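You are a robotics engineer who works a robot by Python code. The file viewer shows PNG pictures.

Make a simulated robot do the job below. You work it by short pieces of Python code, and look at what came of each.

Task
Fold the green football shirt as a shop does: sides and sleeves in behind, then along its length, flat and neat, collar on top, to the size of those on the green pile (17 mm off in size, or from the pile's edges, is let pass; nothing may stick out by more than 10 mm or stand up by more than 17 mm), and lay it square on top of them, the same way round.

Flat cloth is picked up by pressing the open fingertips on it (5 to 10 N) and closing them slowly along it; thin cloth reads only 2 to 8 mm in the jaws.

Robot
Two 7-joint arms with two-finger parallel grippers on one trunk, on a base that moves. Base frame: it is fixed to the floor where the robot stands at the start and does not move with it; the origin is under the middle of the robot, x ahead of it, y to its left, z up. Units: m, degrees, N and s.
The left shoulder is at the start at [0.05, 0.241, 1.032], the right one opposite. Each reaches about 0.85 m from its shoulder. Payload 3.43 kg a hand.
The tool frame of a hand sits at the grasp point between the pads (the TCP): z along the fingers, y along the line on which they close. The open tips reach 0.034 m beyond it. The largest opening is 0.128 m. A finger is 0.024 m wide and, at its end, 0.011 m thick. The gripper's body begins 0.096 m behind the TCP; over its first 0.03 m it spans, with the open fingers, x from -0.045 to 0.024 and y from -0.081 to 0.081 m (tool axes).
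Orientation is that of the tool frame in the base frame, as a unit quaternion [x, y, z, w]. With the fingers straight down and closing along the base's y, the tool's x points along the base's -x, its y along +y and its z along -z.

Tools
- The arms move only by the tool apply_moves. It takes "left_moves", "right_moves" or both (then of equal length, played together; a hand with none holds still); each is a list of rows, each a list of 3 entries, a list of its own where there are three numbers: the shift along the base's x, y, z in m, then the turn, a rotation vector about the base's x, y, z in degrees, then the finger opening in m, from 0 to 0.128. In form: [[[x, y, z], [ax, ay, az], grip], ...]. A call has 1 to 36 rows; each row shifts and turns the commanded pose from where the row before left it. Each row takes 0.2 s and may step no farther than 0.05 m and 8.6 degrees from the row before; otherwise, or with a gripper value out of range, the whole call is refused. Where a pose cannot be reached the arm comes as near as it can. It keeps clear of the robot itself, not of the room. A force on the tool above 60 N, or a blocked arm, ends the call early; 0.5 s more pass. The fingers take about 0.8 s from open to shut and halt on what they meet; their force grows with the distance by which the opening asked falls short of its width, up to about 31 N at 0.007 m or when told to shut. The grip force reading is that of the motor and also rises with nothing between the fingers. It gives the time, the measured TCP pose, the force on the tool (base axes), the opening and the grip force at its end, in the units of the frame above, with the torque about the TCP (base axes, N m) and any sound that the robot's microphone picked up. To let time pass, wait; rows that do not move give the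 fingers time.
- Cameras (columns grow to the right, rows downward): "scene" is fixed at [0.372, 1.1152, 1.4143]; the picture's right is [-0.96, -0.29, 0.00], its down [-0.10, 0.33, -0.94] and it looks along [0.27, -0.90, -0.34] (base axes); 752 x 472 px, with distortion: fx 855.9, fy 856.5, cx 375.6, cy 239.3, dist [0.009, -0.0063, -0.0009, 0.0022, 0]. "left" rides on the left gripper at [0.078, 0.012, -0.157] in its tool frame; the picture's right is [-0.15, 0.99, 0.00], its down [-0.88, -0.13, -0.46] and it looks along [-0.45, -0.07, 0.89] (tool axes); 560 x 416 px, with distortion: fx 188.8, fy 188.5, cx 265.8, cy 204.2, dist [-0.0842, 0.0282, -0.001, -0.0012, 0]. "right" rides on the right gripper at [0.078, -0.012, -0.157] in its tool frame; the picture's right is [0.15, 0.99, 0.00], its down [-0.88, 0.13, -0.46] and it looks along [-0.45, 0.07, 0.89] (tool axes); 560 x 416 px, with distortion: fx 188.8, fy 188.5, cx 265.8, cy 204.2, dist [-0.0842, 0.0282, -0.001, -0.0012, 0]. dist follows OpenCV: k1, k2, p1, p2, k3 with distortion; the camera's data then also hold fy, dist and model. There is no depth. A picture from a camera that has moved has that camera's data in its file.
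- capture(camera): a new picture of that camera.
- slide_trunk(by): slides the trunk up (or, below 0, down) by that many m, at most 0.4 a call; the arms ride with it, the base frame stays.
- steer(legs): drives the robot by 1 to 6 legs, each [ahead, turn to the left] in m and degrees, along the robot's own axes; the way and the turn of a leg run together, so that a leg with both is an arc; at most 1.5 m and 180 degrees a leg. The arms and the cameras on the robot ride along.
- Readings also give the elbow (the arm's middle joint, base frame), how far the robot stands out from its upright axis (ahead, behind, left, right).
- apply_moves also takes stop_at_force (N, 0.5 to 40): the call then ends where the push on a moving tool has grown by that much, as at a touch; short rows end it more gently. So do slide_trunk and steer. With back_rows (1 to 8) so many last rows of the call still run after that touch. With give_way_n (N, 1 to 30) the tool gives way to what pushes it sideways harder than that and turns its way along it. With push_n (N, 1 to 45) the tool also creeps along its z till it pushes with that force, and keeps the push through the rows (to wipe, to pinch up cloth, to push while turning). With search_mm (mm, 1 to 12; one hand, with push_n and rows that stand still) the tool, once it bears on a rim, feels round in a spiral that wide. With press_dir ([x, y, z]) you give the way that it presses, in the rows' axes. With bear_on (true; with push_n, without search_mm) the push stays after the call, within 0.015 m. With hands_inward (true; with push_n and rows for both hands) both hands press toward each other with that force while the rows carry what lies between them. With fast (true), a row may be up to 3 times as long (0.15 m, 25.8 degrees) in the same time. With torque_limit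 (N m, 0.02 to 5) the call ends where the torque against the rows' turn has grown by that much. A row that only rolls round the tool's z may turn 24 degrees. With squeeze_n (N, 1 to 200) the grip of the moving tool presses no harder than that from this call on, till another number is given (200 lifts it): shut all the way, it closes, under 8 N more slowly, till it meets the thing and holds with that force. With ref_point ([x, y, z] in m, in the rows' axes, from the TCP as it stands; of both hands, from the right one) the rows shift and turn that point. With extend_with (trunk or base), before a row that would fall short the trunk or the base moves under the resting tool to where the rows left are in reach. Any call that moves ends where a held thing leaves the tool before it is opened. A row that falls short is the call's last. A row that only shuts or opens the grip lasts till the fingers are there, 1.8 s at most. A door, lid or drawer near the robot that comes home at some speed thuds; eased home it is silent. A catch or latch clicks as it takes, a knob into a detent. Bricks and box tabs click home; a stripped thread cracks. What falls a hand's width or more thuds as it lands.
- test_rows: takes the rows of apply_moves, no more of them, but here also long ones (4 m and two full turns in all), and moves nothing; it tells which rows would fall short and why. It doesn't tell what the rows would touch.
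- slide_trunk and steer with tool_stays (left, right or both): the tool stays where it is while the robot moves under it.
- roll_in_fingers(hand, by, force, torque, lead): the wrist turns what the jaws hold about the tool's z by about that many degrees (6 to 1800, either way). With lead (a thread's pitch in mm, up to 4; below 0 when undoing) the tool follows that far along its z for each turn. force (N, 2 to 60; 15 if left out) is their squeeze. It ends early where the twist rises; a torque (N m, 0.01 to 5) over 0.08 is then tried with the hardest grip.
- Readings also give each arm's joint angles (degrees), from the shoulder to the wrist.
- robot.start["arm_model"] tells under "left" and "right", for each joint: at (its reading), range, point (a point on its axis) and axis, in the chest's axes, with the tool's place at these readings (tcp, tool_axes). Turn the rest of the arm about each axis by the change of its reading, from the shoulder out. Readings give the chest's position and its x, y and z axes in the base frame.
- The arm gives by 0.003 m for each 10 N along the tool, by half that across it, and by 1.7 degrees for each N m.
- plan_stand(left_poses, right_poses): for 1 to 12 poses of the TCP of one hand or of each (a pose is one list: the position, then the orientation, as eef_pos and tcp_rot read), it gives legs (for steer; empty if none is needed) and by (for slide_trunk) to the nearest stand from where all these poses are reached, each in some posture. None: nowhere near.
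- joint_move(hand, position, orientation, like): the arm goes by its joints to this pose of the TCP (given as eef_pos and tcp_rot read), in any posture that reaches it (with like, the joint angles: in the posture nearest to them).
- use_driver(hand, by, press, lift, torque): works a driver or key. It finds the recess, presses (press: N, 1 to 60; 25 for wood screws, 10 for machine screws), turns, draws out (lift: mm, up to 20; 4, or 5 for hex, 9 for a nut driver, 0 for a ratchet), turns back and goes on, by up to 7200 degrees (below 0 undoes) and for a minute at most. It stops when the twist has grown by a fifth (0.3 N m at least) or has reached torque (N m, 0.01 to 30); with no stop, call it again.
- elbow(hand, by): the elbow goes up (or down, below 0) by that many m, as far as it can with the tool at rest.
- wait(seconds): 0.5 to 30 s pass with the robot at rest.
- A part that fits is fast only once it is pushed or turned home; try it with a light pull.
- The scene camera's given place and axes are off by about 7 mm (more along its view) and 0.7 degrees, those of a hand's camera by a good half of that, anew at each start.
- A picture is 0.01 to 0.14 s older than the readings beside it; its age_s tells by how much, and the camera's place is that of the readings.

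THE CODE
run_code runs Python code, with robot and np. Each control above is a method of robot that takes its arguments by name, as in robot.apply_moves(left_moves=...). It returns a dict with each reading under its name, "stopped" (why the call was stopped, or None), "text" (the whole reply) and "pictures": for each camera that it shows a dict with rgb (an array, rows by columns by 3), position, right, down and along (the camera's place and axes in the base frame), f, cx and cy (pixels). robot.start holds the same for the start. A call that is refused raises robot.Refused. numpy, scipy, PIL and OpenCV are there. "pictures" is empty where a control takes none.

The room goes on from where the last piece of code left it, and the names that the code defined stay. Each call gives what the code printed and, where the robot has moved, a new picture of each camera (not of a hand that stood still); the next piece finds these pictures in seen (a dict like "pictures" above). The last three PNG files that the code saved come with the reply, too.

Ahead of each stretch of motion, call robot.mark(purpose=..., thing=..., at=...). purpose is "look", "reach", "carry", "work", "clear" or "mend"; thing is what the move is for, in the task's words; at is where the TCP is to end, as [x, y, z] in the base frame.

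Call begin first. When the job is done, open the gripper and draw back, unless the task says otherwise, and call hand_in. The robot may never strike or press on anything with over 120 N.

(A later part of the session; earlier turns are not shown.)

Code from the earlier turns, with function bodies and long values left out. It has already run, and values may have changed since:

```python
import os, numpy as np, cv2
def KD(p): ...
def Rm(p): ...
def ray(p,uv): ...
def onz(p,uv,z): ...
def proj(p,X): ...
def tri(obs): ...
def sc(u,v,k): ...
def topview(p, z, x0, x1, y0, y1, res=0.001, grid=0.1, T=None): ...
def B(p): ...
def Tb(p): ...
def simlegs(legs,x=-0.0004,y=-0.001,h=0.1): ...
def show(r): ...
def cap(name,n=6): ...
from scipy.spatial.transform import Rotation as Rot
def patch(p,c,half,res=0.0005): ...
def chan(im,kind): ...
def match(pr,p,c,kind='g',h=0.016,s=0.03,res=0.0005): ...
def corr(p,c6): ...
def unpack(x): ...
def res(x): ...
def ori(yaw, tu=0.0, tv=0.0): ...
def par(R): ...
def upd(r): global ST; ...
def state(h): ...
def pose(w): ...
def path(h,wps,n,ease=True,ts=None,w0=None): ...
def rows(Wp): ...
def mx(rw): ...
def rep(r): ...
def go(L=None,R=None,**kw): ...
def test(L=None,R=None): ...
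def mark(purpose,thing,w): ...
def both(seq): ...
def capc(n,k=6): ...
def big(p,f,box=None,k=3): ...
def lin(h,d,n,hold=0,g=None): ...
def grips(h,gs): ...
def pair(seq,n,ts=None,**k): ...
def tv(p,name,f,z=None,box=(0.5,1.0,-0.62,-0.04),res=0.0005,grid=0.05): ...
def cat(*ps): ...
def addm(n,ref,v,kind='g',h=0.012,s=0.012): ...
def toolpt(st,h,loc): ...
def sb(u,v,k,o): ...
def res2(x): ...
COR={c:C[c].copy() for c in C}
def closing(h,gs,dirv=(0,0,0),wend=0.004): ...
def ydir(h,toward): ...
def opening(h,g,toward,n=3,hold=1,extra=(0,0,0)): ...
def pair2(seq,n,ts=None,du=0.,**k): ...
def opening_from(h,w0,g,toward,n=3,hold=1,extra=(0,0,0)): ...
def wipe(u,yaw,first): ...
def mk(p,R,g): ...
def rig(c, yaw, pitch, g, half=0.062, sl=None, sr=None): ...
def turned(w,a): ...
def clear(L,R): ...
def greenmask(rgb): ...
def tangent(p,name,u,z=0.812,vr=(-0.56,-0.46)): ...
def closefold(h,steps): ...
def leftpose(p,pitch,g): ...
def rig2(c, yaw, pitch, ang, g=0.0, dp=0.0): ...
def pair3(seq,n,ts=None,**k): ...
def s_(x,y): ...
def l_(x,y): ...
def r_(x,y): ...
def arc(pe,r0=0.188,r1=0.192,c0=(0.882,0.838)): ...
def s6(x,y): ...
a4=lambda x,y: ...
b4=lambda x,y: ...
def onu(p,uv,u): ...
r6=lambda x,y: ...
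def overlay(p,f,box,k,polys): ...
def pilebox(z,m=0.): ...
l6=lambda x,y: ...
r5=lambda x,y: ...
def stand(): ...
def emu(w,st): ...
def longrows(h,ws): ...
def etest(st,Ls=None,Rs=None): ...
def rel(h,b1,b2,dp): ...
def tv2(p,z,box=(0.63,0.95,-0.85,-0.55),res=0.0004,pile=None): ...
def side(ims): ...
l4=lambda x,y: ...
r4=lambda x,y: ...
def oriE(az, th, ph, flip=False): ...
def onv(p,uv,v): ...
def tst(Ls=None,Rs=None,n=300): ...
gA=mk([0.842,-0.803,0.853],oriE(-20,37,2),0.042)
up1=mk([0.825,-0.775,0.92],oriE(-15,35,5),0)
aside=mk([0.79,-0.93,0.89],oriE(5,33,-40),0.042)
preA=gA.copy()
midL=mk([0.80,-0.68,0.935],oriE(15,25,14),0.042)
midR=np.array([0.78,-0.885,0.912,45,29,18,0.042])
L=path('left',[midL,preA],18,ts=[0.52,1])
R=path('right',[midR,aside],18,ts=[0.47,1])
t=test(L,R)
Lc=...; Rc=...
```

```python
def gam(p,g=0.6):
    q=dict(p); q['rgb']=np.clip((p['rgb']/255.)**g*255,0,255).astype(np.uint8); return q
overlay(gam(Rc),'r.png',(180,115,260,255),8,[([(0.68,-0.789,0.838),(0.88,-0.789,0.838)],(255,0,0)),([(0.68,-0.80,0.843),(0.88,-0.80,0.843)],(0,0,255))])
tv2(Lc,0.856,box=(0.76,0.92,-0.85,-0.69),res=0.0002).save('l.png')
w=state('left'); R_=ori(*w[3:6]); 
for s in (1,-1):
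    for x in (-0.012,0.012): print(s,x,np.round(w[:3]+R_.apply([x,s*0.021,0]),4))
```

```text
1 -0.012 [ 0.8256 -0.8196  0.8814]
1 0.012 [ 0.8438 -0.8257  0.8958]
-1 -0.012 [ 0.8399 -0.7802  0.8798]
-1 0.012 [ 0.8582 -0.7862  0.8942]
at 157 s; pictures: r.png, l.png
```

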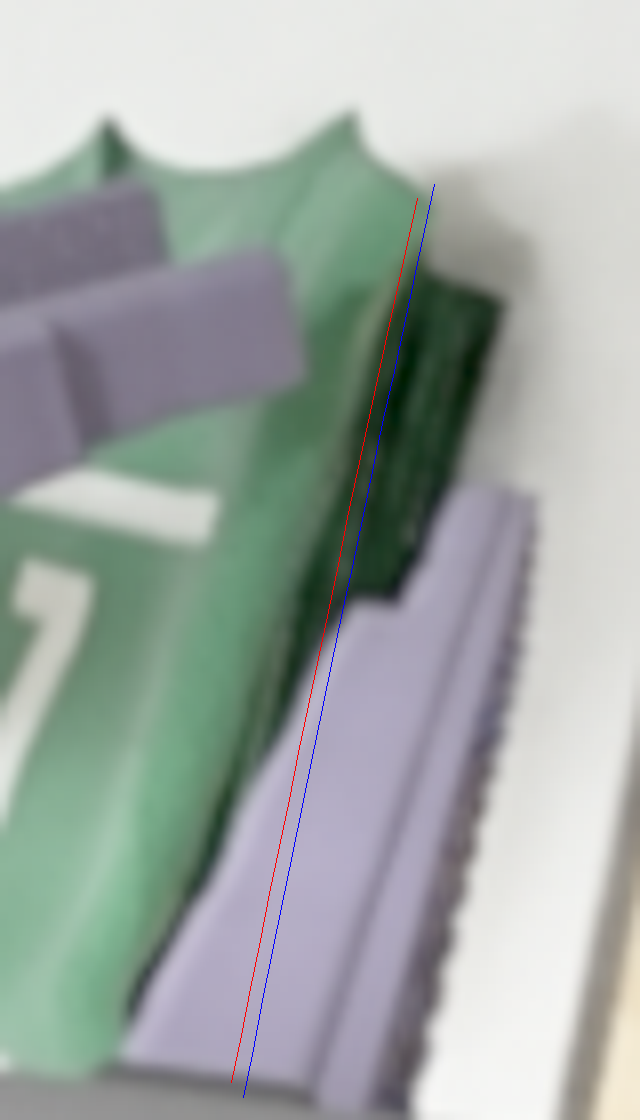

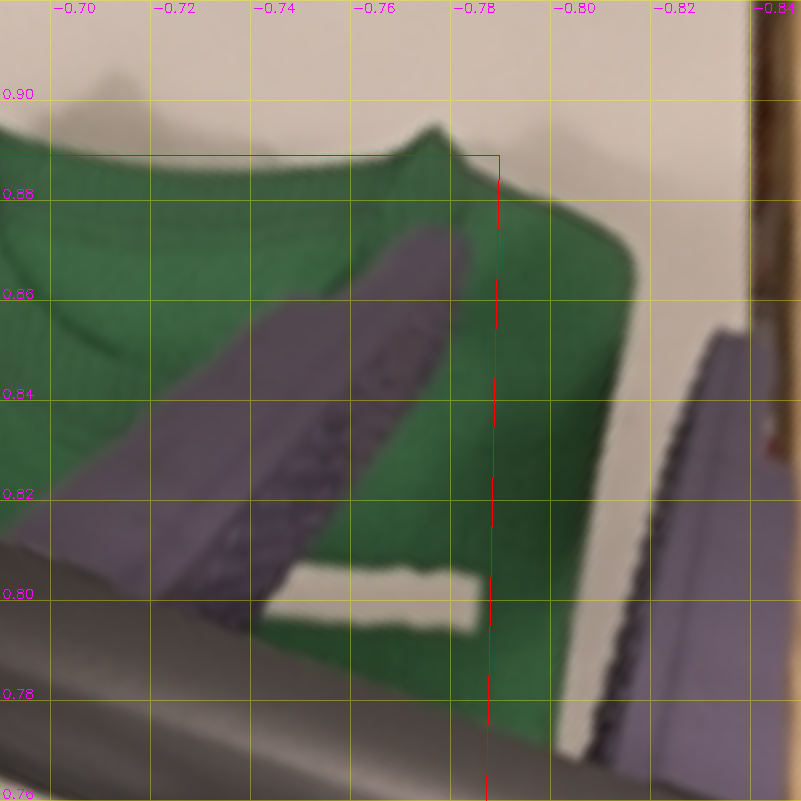

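```python
g=gA.copy(); g[0]+=0.005; g[1]-=0.002; g[2]=0.857
L=path('left',[g],5)
t=test(L)
if 'every row' in t['text']:
    mark('mend','green football shirt',g)
    r=go(L)
    yv=ori(*state('left')[3:6]).as_matrix()[:,1]; d=-yv; d[2]=0
    C=closing('left',[0.042,0.042,0.037,0.032,0.027,0.022,0.017,0.013,0,0,0,0],dirv=d*0.9)
    r=go(C,push_n=5,press_dir=[0,0,-1],squeeze_n=200)
    S32=cap('scene',4); L32=cap('left',4); R32=cap('right',4)
    big(gam(R32),'r.png',(160,110,290,240),8); big(L32,'l.png',(180,120,360,260),6); big(S32,'s.png',(170,170,370,300),6)
```

```text
every row is in reach
stopped None t 158.1 base [0.4251, -0.3176, 5.1] chest z 1.0321
  left [ 0.8465 -0.805   0.8581] [-19.3  34.1 -14.3] F [-1.1  1.1  1.8] w 0.0419 gf 0.1 q [102.8, -15.5, -106.3, 45.2, 79.9, -65.9, -112.7] elb [ 0.62 -0.45  1.09]
  right [ 0.7899 -0.9301  0.89  ] [-7.1 31.9 38.4] F [-2.4  1.4 -1. ] w 0.0421 gf 0.0 q [97.9, 41.5, -102.0, 43.7, -33.0, 73.7, -18.8] elb [ 0.38 -0.98  1.06]
  >> ["left joints allow a turn about the tool's z of: [60.0, -290.0]"]
stopped None t 160.7 base [0.4251, -0.3176, 5.1] chest z 1.0321
  left [ 0.8517 -0.7911  0.8567] [-19.5  34.2 -14.6] F [-1.  -1.6  4.9] w 0.0052 gf 7.1 q [103.3, -11.8, -106.5, 50.7, 78.7, -65.3, -110.9] elb [ 0.63 -0.44  1.1 ]
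  right [ 0.7899 -0.9302  0.89  ] [-7.1 32.  38.4] F [-2.5  1.6 -0.8] w 0.0421 gf 0.1 q [97.9, 41.5, -102.0, 43.7, -33.0, 73.7, -18.8] elb [ 0.38 -0.98  1.06]
  >> ["left joints allow a turn about the tool's z of: [60.0, -290.0]"]
at 162 s; pictures: scene, left, r.png, l.png, s.png
```

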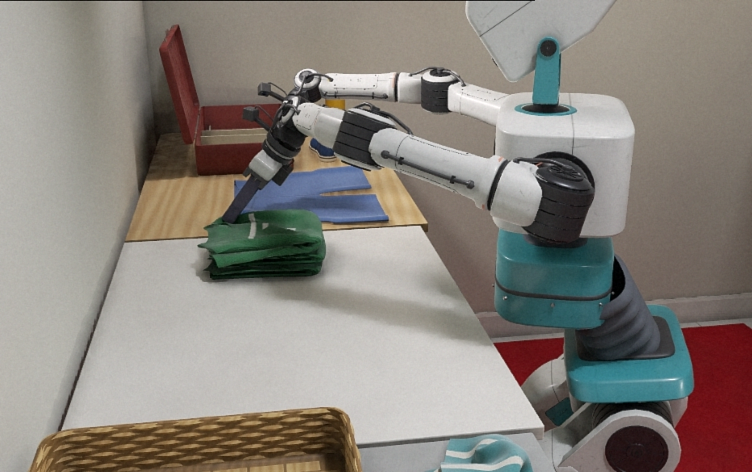

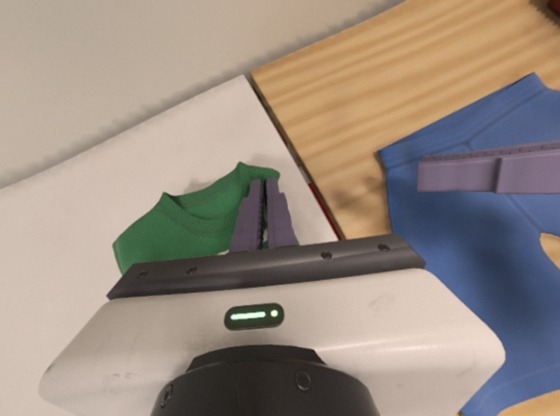

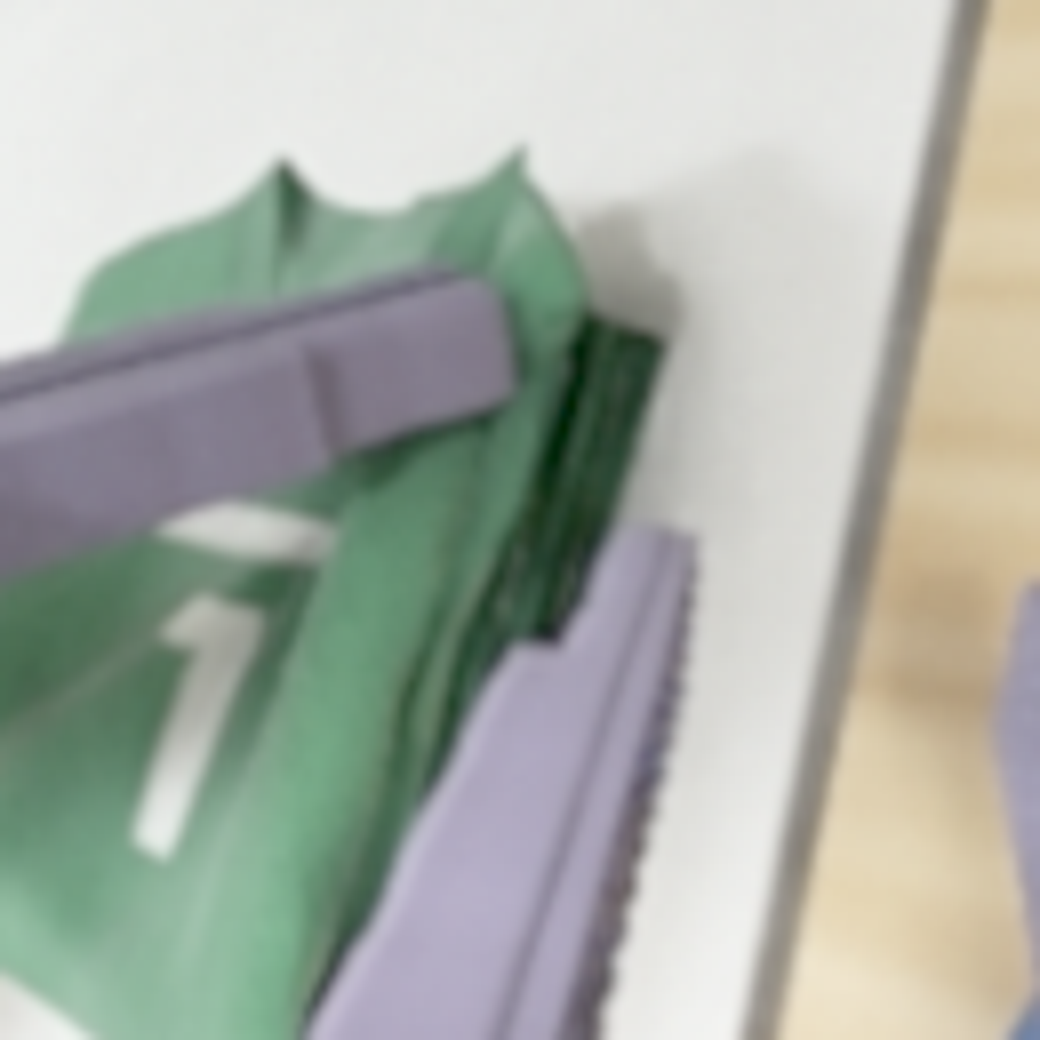

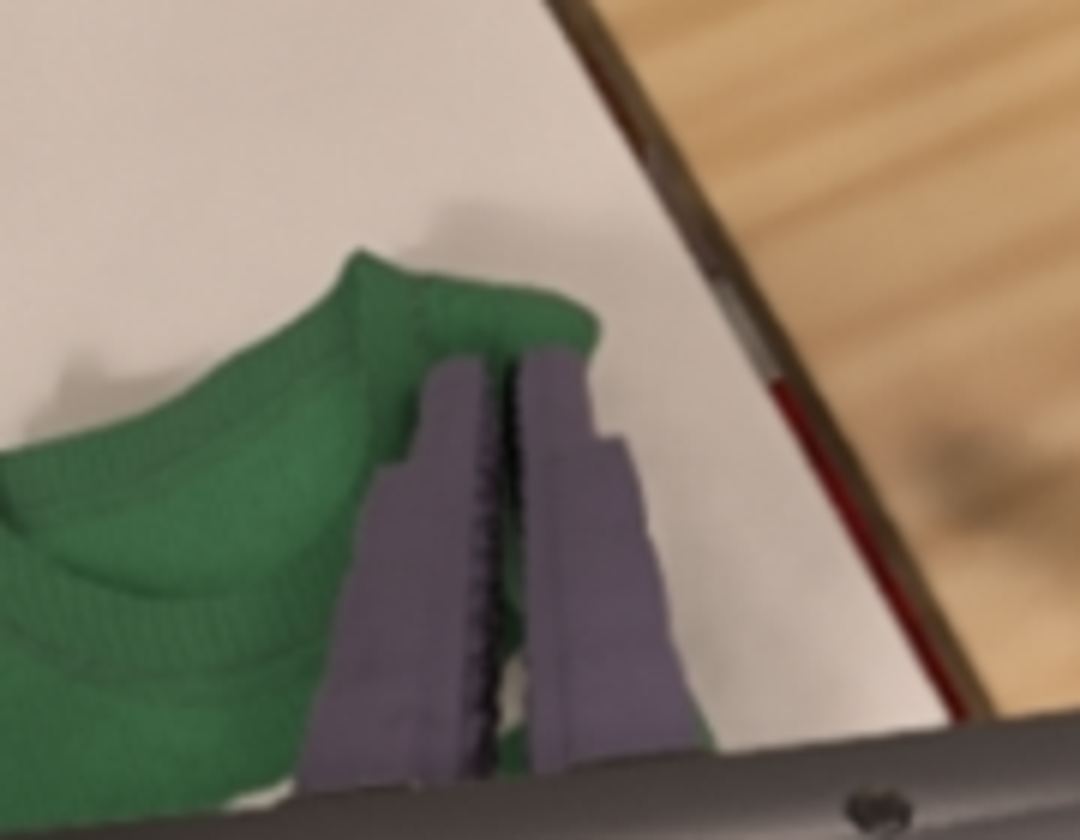

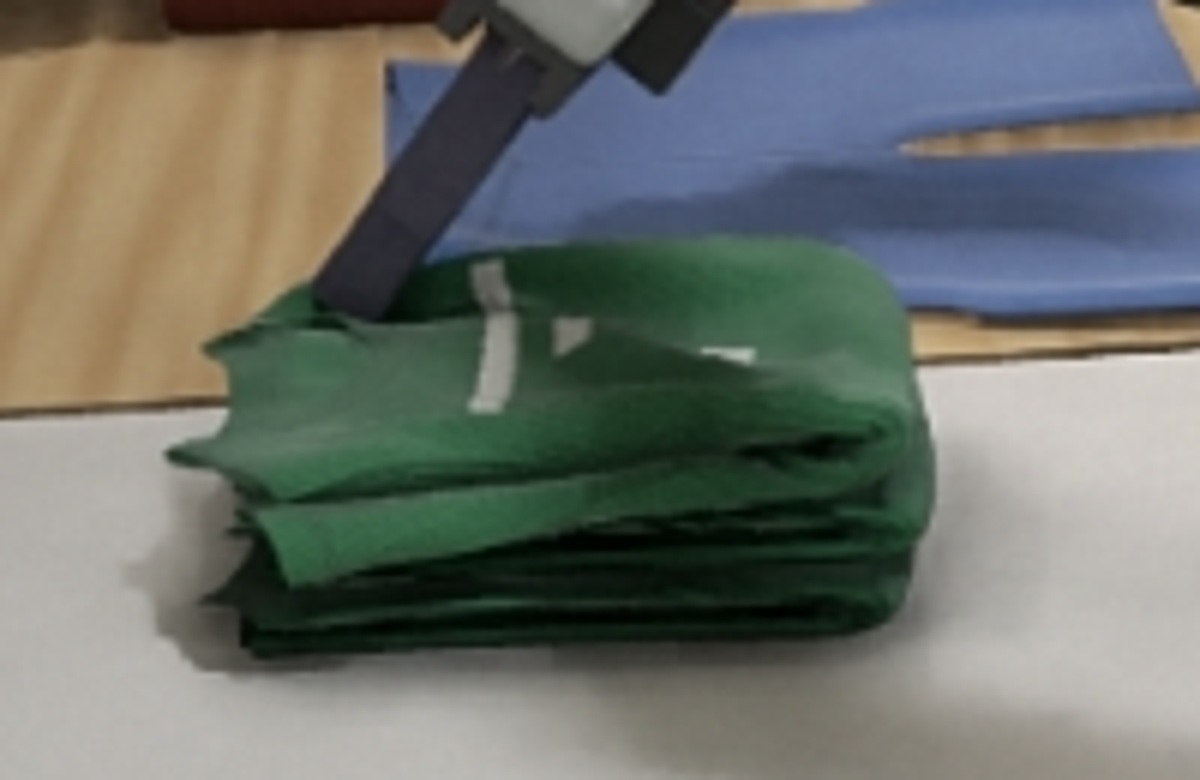

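```python
w=state('left'); a=w.copy(); a[2]+=0.025; a[0]-=0.004
up1=mk([0.822,-0.775,0.925],oriE(-15,33,6),0)
L=path('left',[a,up1],8)
t=test(L)
if 'every row' in t['text']:
    mark('mend','green football shirt',up1)
    r=go(L)
    S33=cap('scene',4); L33=cap('left',4); R33=cap('right',4)
    big(gam(R33),'r.png',(120,100,290,260),6); big(L33,'l.png',(120,120,360,280),5); big(S33,'s.png',(170,150,370,300),6)
```

```text
every row is in reach
stopped None t 163.6 base [0.4251, -0.3176, 5.1] chest z 1.0321
  left [ 0.8222 -0.7728  0.9234] [-13.3  30.7 -13.7] F [-1.1  0.1  0.1] w 0.0049 gf 6.4 q [110.0, -8.1, -99.3, 55.8, 83.9, -74.5, -107.1] elb [ 0.63 -0.42  1.13]
  right [ 0.7901 -0.93    0.8899] [-7.1 31.9 38.4] F [-2.3  1.5 -1.5] w 0.0421 gf 0.0 q [97.9, 41.5, -102.0, 43.7, -33.0, 73.7, -18.8] elb [ 0.38 -0.98  1.06]
  >> ["left joints allow a turn about the tool's z of: [60.0, -280.0]"]
at 164 s; pictures: scene, left, r.png, l.png, s.png
```

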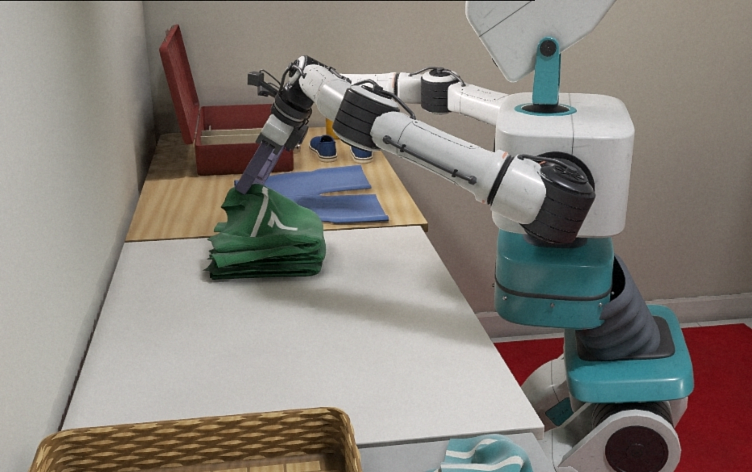

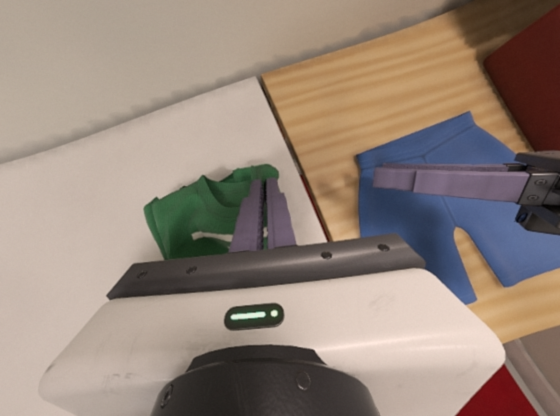

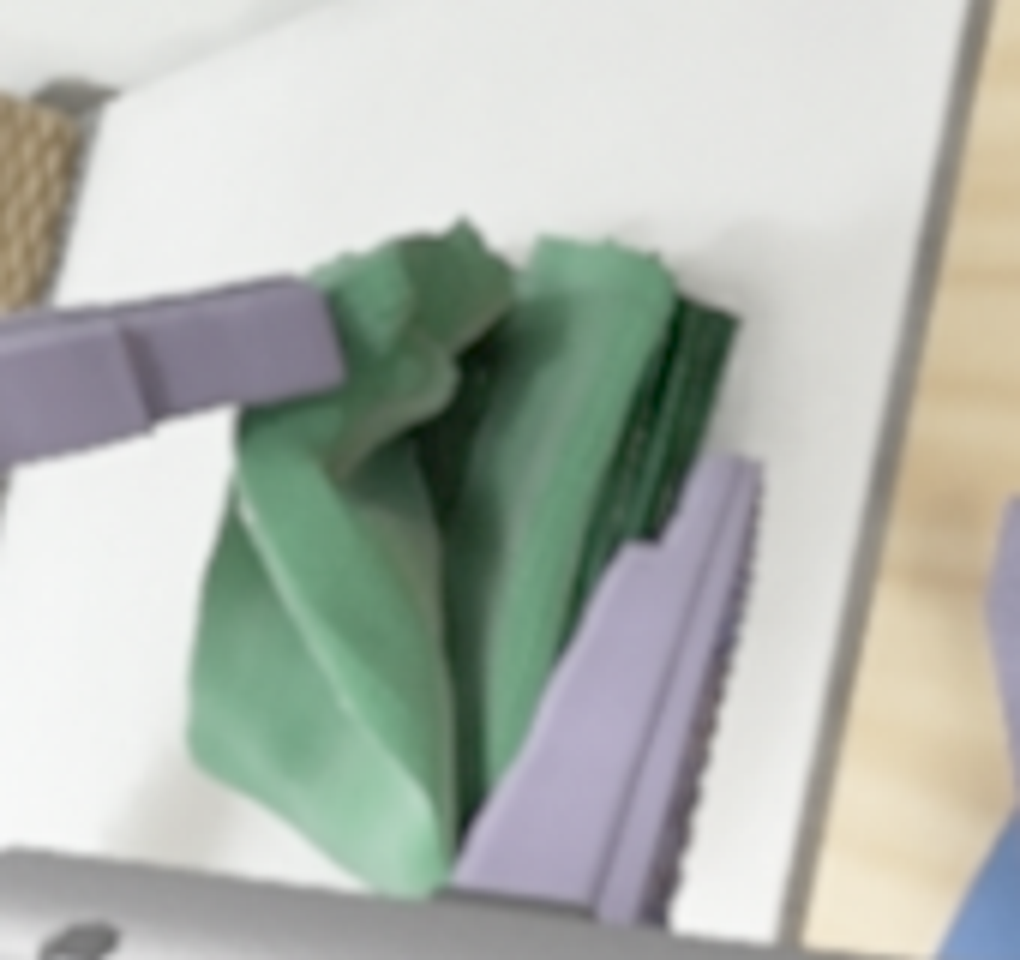

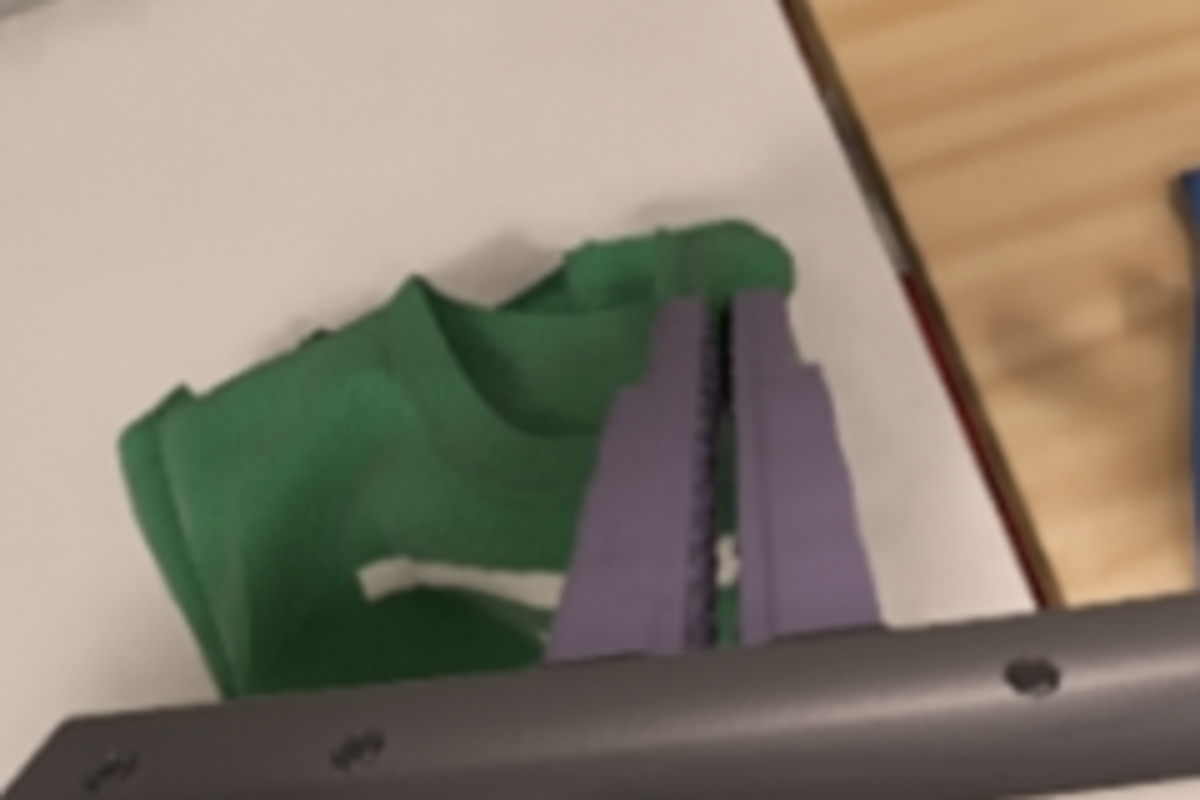

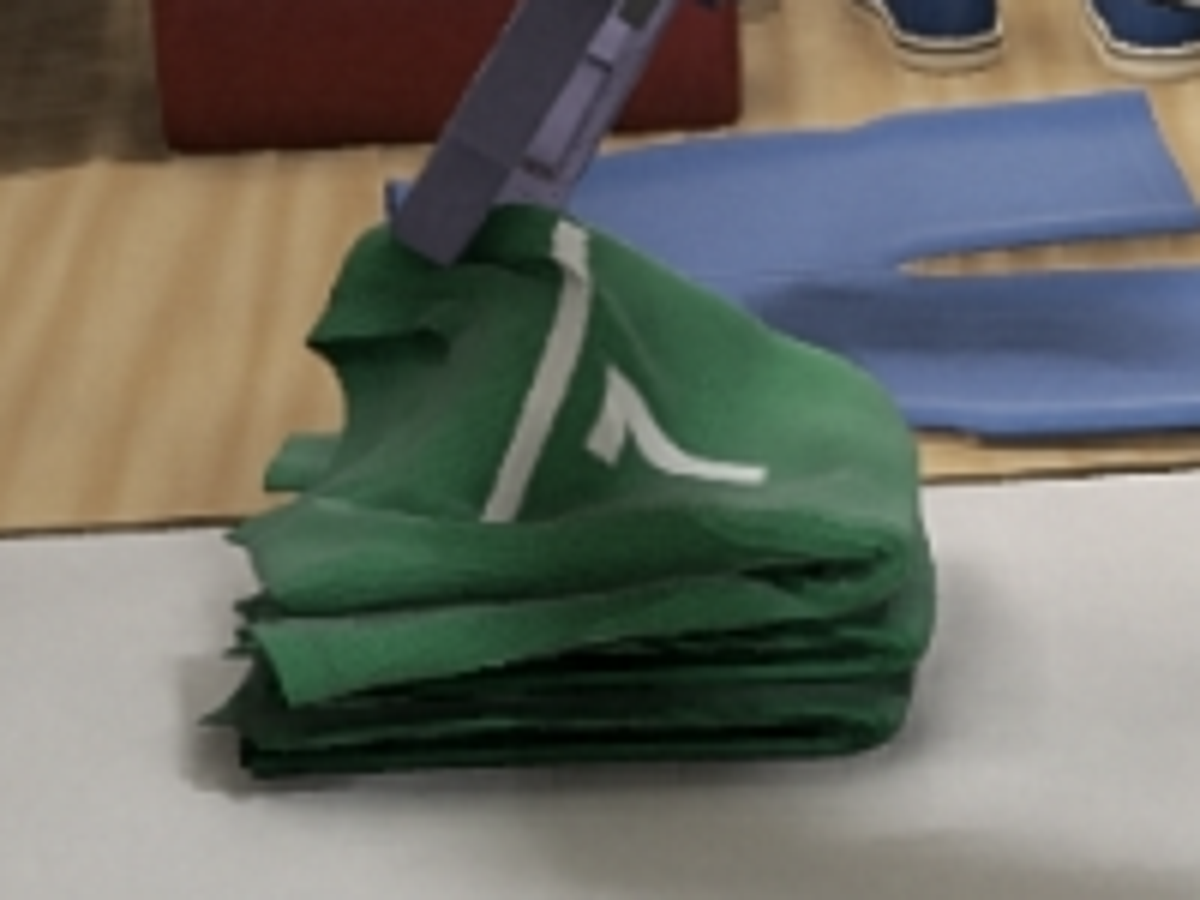

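```python
pres=mk([0.70,-0.665,0.99],oriE(5,20,20),0)
midp=mk([0.765,-0.73,0.972],oriE(-5,27,13),0)
preB=mk([0.832,-0.785,0.885],oriE(0,20,0),0.045)
mR=mk([0.805,-0.885,0.90],oriE(3,29,-26),0.045)
L=path('left',[midp,pres,pres],15,ts=[0.4,0.85,1]); R=path('right',[mR,preB],15,ts=[0.5,1])
t=test(L,R); print(mx(rows(L)),mx(rows(R)),round(clear(L,R),3))
if 'every row' in t['text'] and clear(L,R)>0.02:
    mark('mend','green football shirt',R[-1])
    r=go(L,R)
    S34=cap('scene',4); L34=cap('left',4); R34=cap('right',6)
    Sc,Lc,Rc=corr(S34,COR['scene']),corr(L34,COR['left']),corr(R34,COR['right'])
    tv2(Rc,0.846,box=(0.76,0.92,-0.85,-0.65),res=0.0002).save('r.png'); big(S34,'s.png',(170,120,370,300),6); big(L34,'l.png',(120,40,440,280),4)
```

```text
every row is in reach
(np.float64(0.0219), np.float64(2.92)) (np.float64(0.0216), np.float64(4.85)) 0.045
stopped None t 167.1 base [0.4251, -0.3176, 5.1] chest z 1.0323
  left [ 0.7005 -0.6644  0.9889] [  8.7  21.8 -17. ] F [-1.2  0.3  0.6] w 0.0047 gf 5.1 q [121.5, 14.8, -90.0, 95.3, 96.3, -82.7, -69.1] elb [ 0.65 -0.29  1.19]
  right [ 0.8323 -0.7851  0.8842] [-0.1 20.  -0.3] F [-3.8 -0.2  1.3] w 0.045 gf 0.0 q [117.5, 15.1, -121.1, 63.8, -63.3, 64.3, 21.5] elb [ 0.45 -0.87  1.16]
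  >> ["left joints allow a turn about the tool's z of: [100.0, -270.0]", "right joints allow a turn about the tool's z of: [160.0, -190.0]"]
at 167 s; pictures: scene, right, left, r.png, s.png, l.png
```

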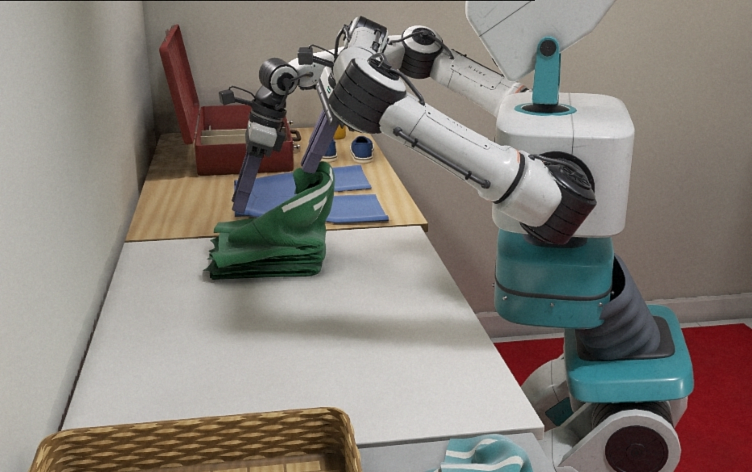

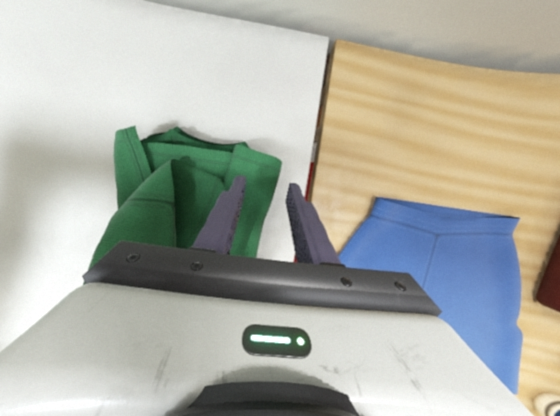

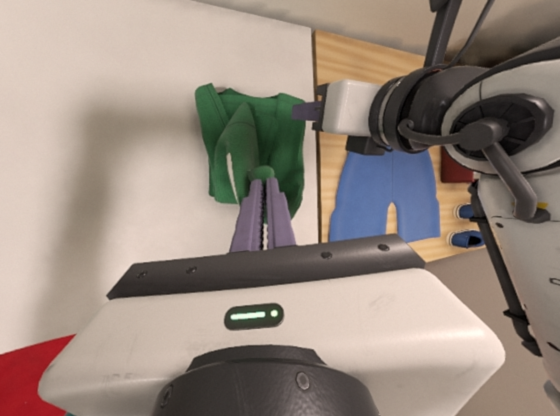

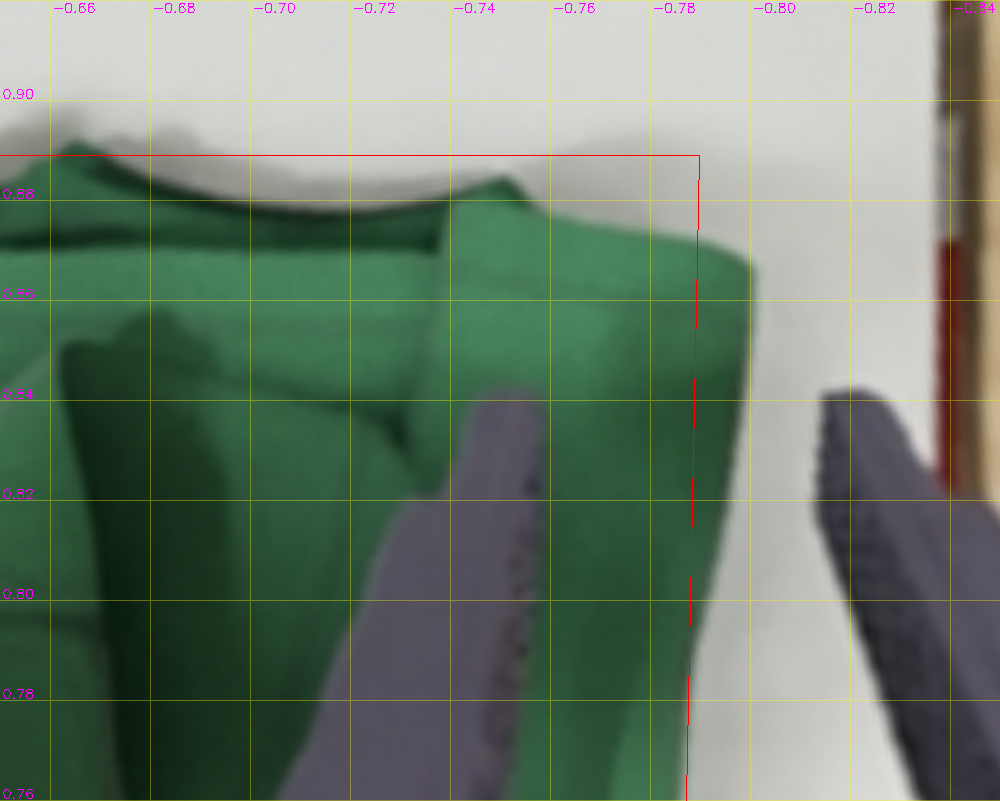

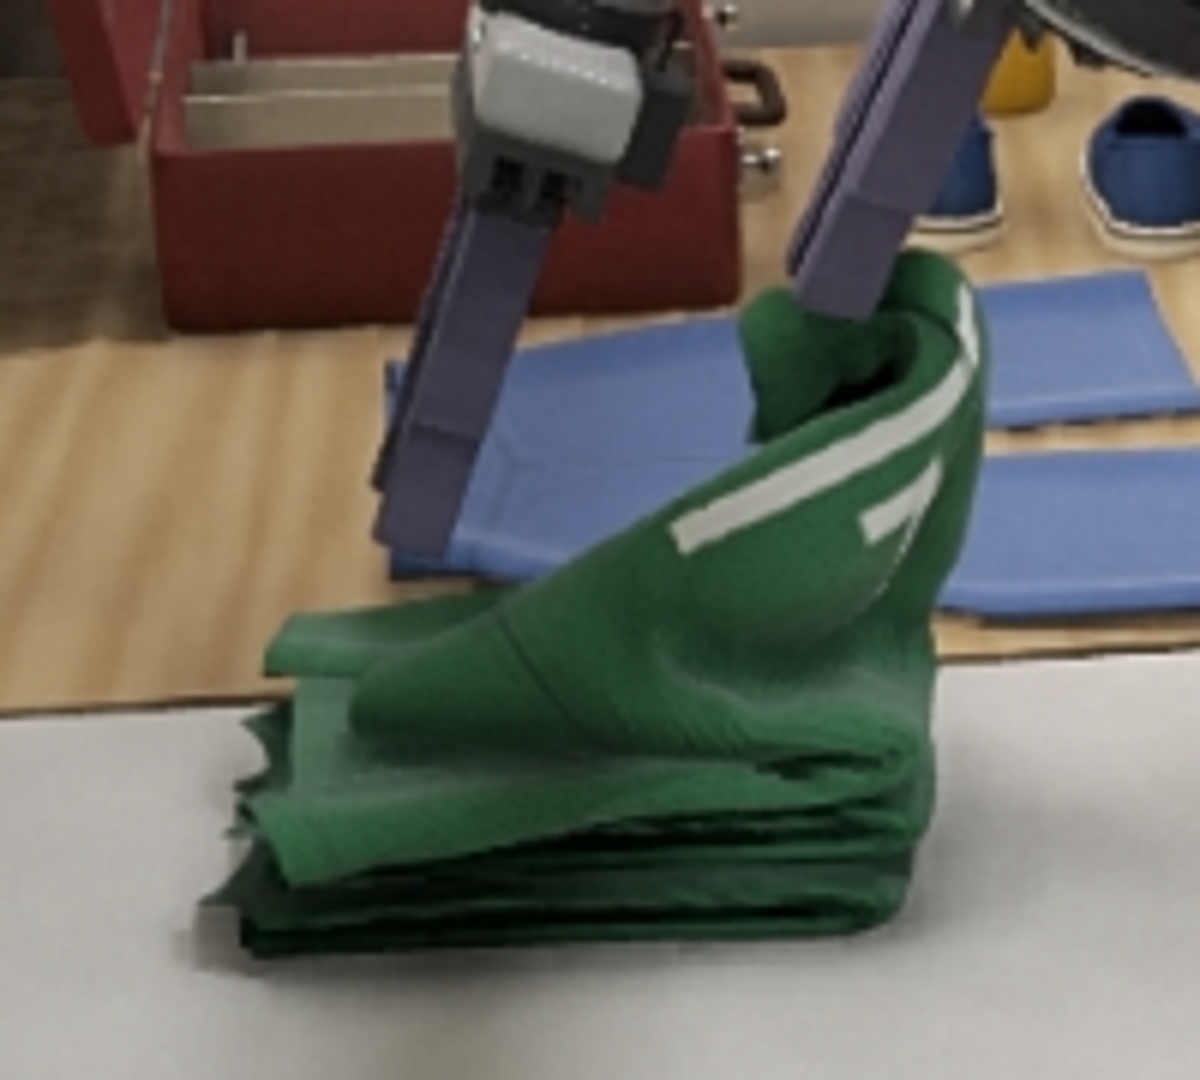

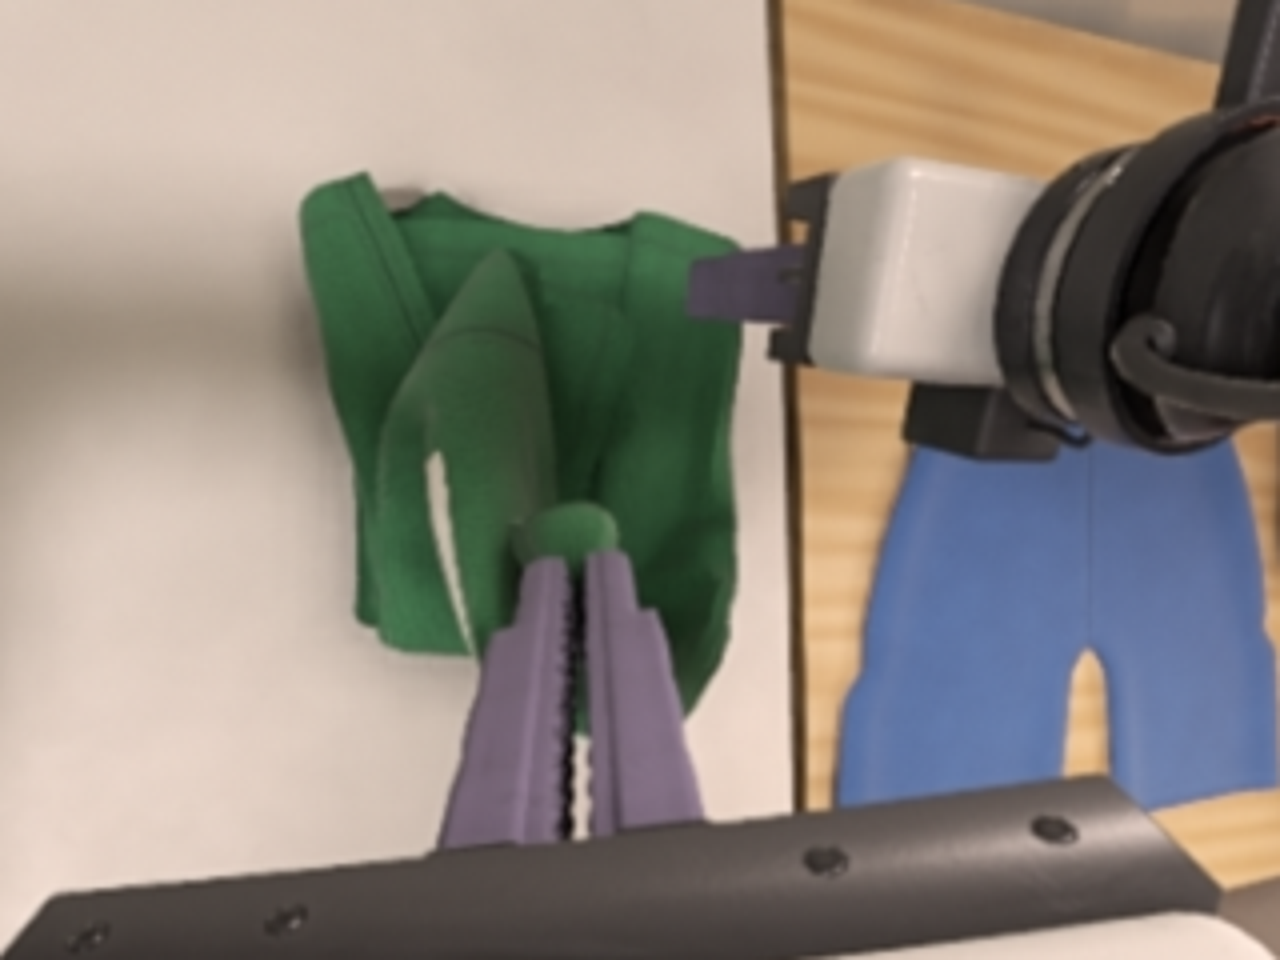

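```python
for th,ph in [(22,-20),(26,-22),(28,-25),(32,-25)]:
    R_=oriE(-3,th,ph); y=R_.as_matrix()[:,1]   # y points to the outer (right) finger
    inner=np.array([0.849,-0.779,0.8425+0.012*abs(R_.as_matrix()[2,0])])
    gB=mk(inner+y*0.017,R_,0.034); p0=gB.copy(); p0[2]+=0.02
    print(th,ph,np.round(y,2),np.round(gB,3),tst(None,[p0,gB],120))
```

```text
22 -20 [-0.05 -0.94 -0.34] [ 0.848 -0.795  0.841 -6.926 23.398 17.791  0.034] every row is in reach
26 -22 [-0.05 -0.93 -0.37] [ 0.848 -0.795  0.841 -8.139 27.646 19.019  0.034] every row is in reach
28 -25 [-0.05 -0.91 -0.42] [ 0.848 -0.794  0.84  -9.328 30.007 21.387  0.034] every row is in reach
32 -25 [-0.05 -0.91 -0.42] [  0.848  -0.794   0.841 -10.275  34.066  20.527   0.034] every row is in reach
at 167 s; pictures: scene
```

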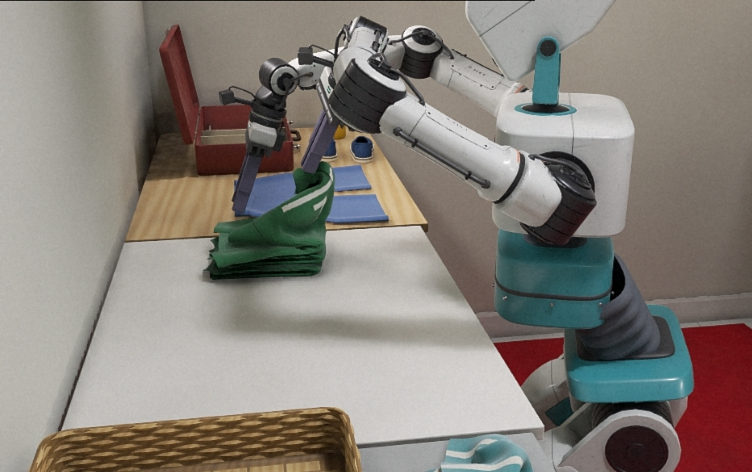

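```python
def closing2(w0,gs,dirv,g0,wend=0.005,delay=1):
    out=[np.array(w0,float)]; gg=[g0]*delay+list(gs)
    for i,g in enumerate(gs):
        w=np.array(w0,float); w[6]=g; w[:3]+=np.array(dirv)*max(0,g0-max(gg[i],wend))/2; out.append(w)
    return np.array(out)
R_=oriE(-3,23,-22); y=R_.as_matrix()[:,1]
inner=np.array([0.849,-0.779,0.8425+0.012*abs(R_.as_matrix()[2,0])])
gB=mk(inner+y*0.018,R_,0.036); p0=gB.copy(); p0[2]+=0.018
R=cat(path('right',[p0,gB],8),closing2(gB,[0.036,0.031,0.026,0.021,0.017,0.013,0,0,0,0,0],-y,0.036))
t=test(None,R); print(mx(rows(R)))
if 'every row' in t['text']:
    mark('mend','green football shirt',R[-1])
    r=go(None,R)
    S35=cap('scene',4); L35=cap('left',4); R35=cap('right',6)
    big(R35,'r.png',(180,110,360,260),6); big(S35,'s.png',(170,120,370,300),6); big(L35,'l.png',(180,60,340,200),6)
```

```text
every row is in reach
(np.float64(0.0102), np.float64(7.14))
stopped None t 171.4 base [0.4251, -0.3176, 5.1] chest z 1.0326
  left [ 0.7007 -0.6651  0.9893] [  8.6  21.9 -17. ] F [-1.3  1.  -0.1] w 0.0047 gf 5.6 q [121.5, 14.7, -90.0, 95.0, 96.3, -82.7, -69.2] elb [ 0.65 -0.29  1.19]
  right [ 0.8493 -0.7833  0.8493] [-7.5 25.  19.7] F [ 0.4 -2.5  4.7] w 0.0047 gf 4.5 q [106.3, 24.6, -113.6, 60.7, -52.3, 55.3, 13.2] elb [ 0.44 -0.91  1.11]
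  >> ["right joints allow a turn about the tool's z of: [170.0, -190.0]"]
at 171 s; pictures: scene, right, r.png, s.png, l.png
```

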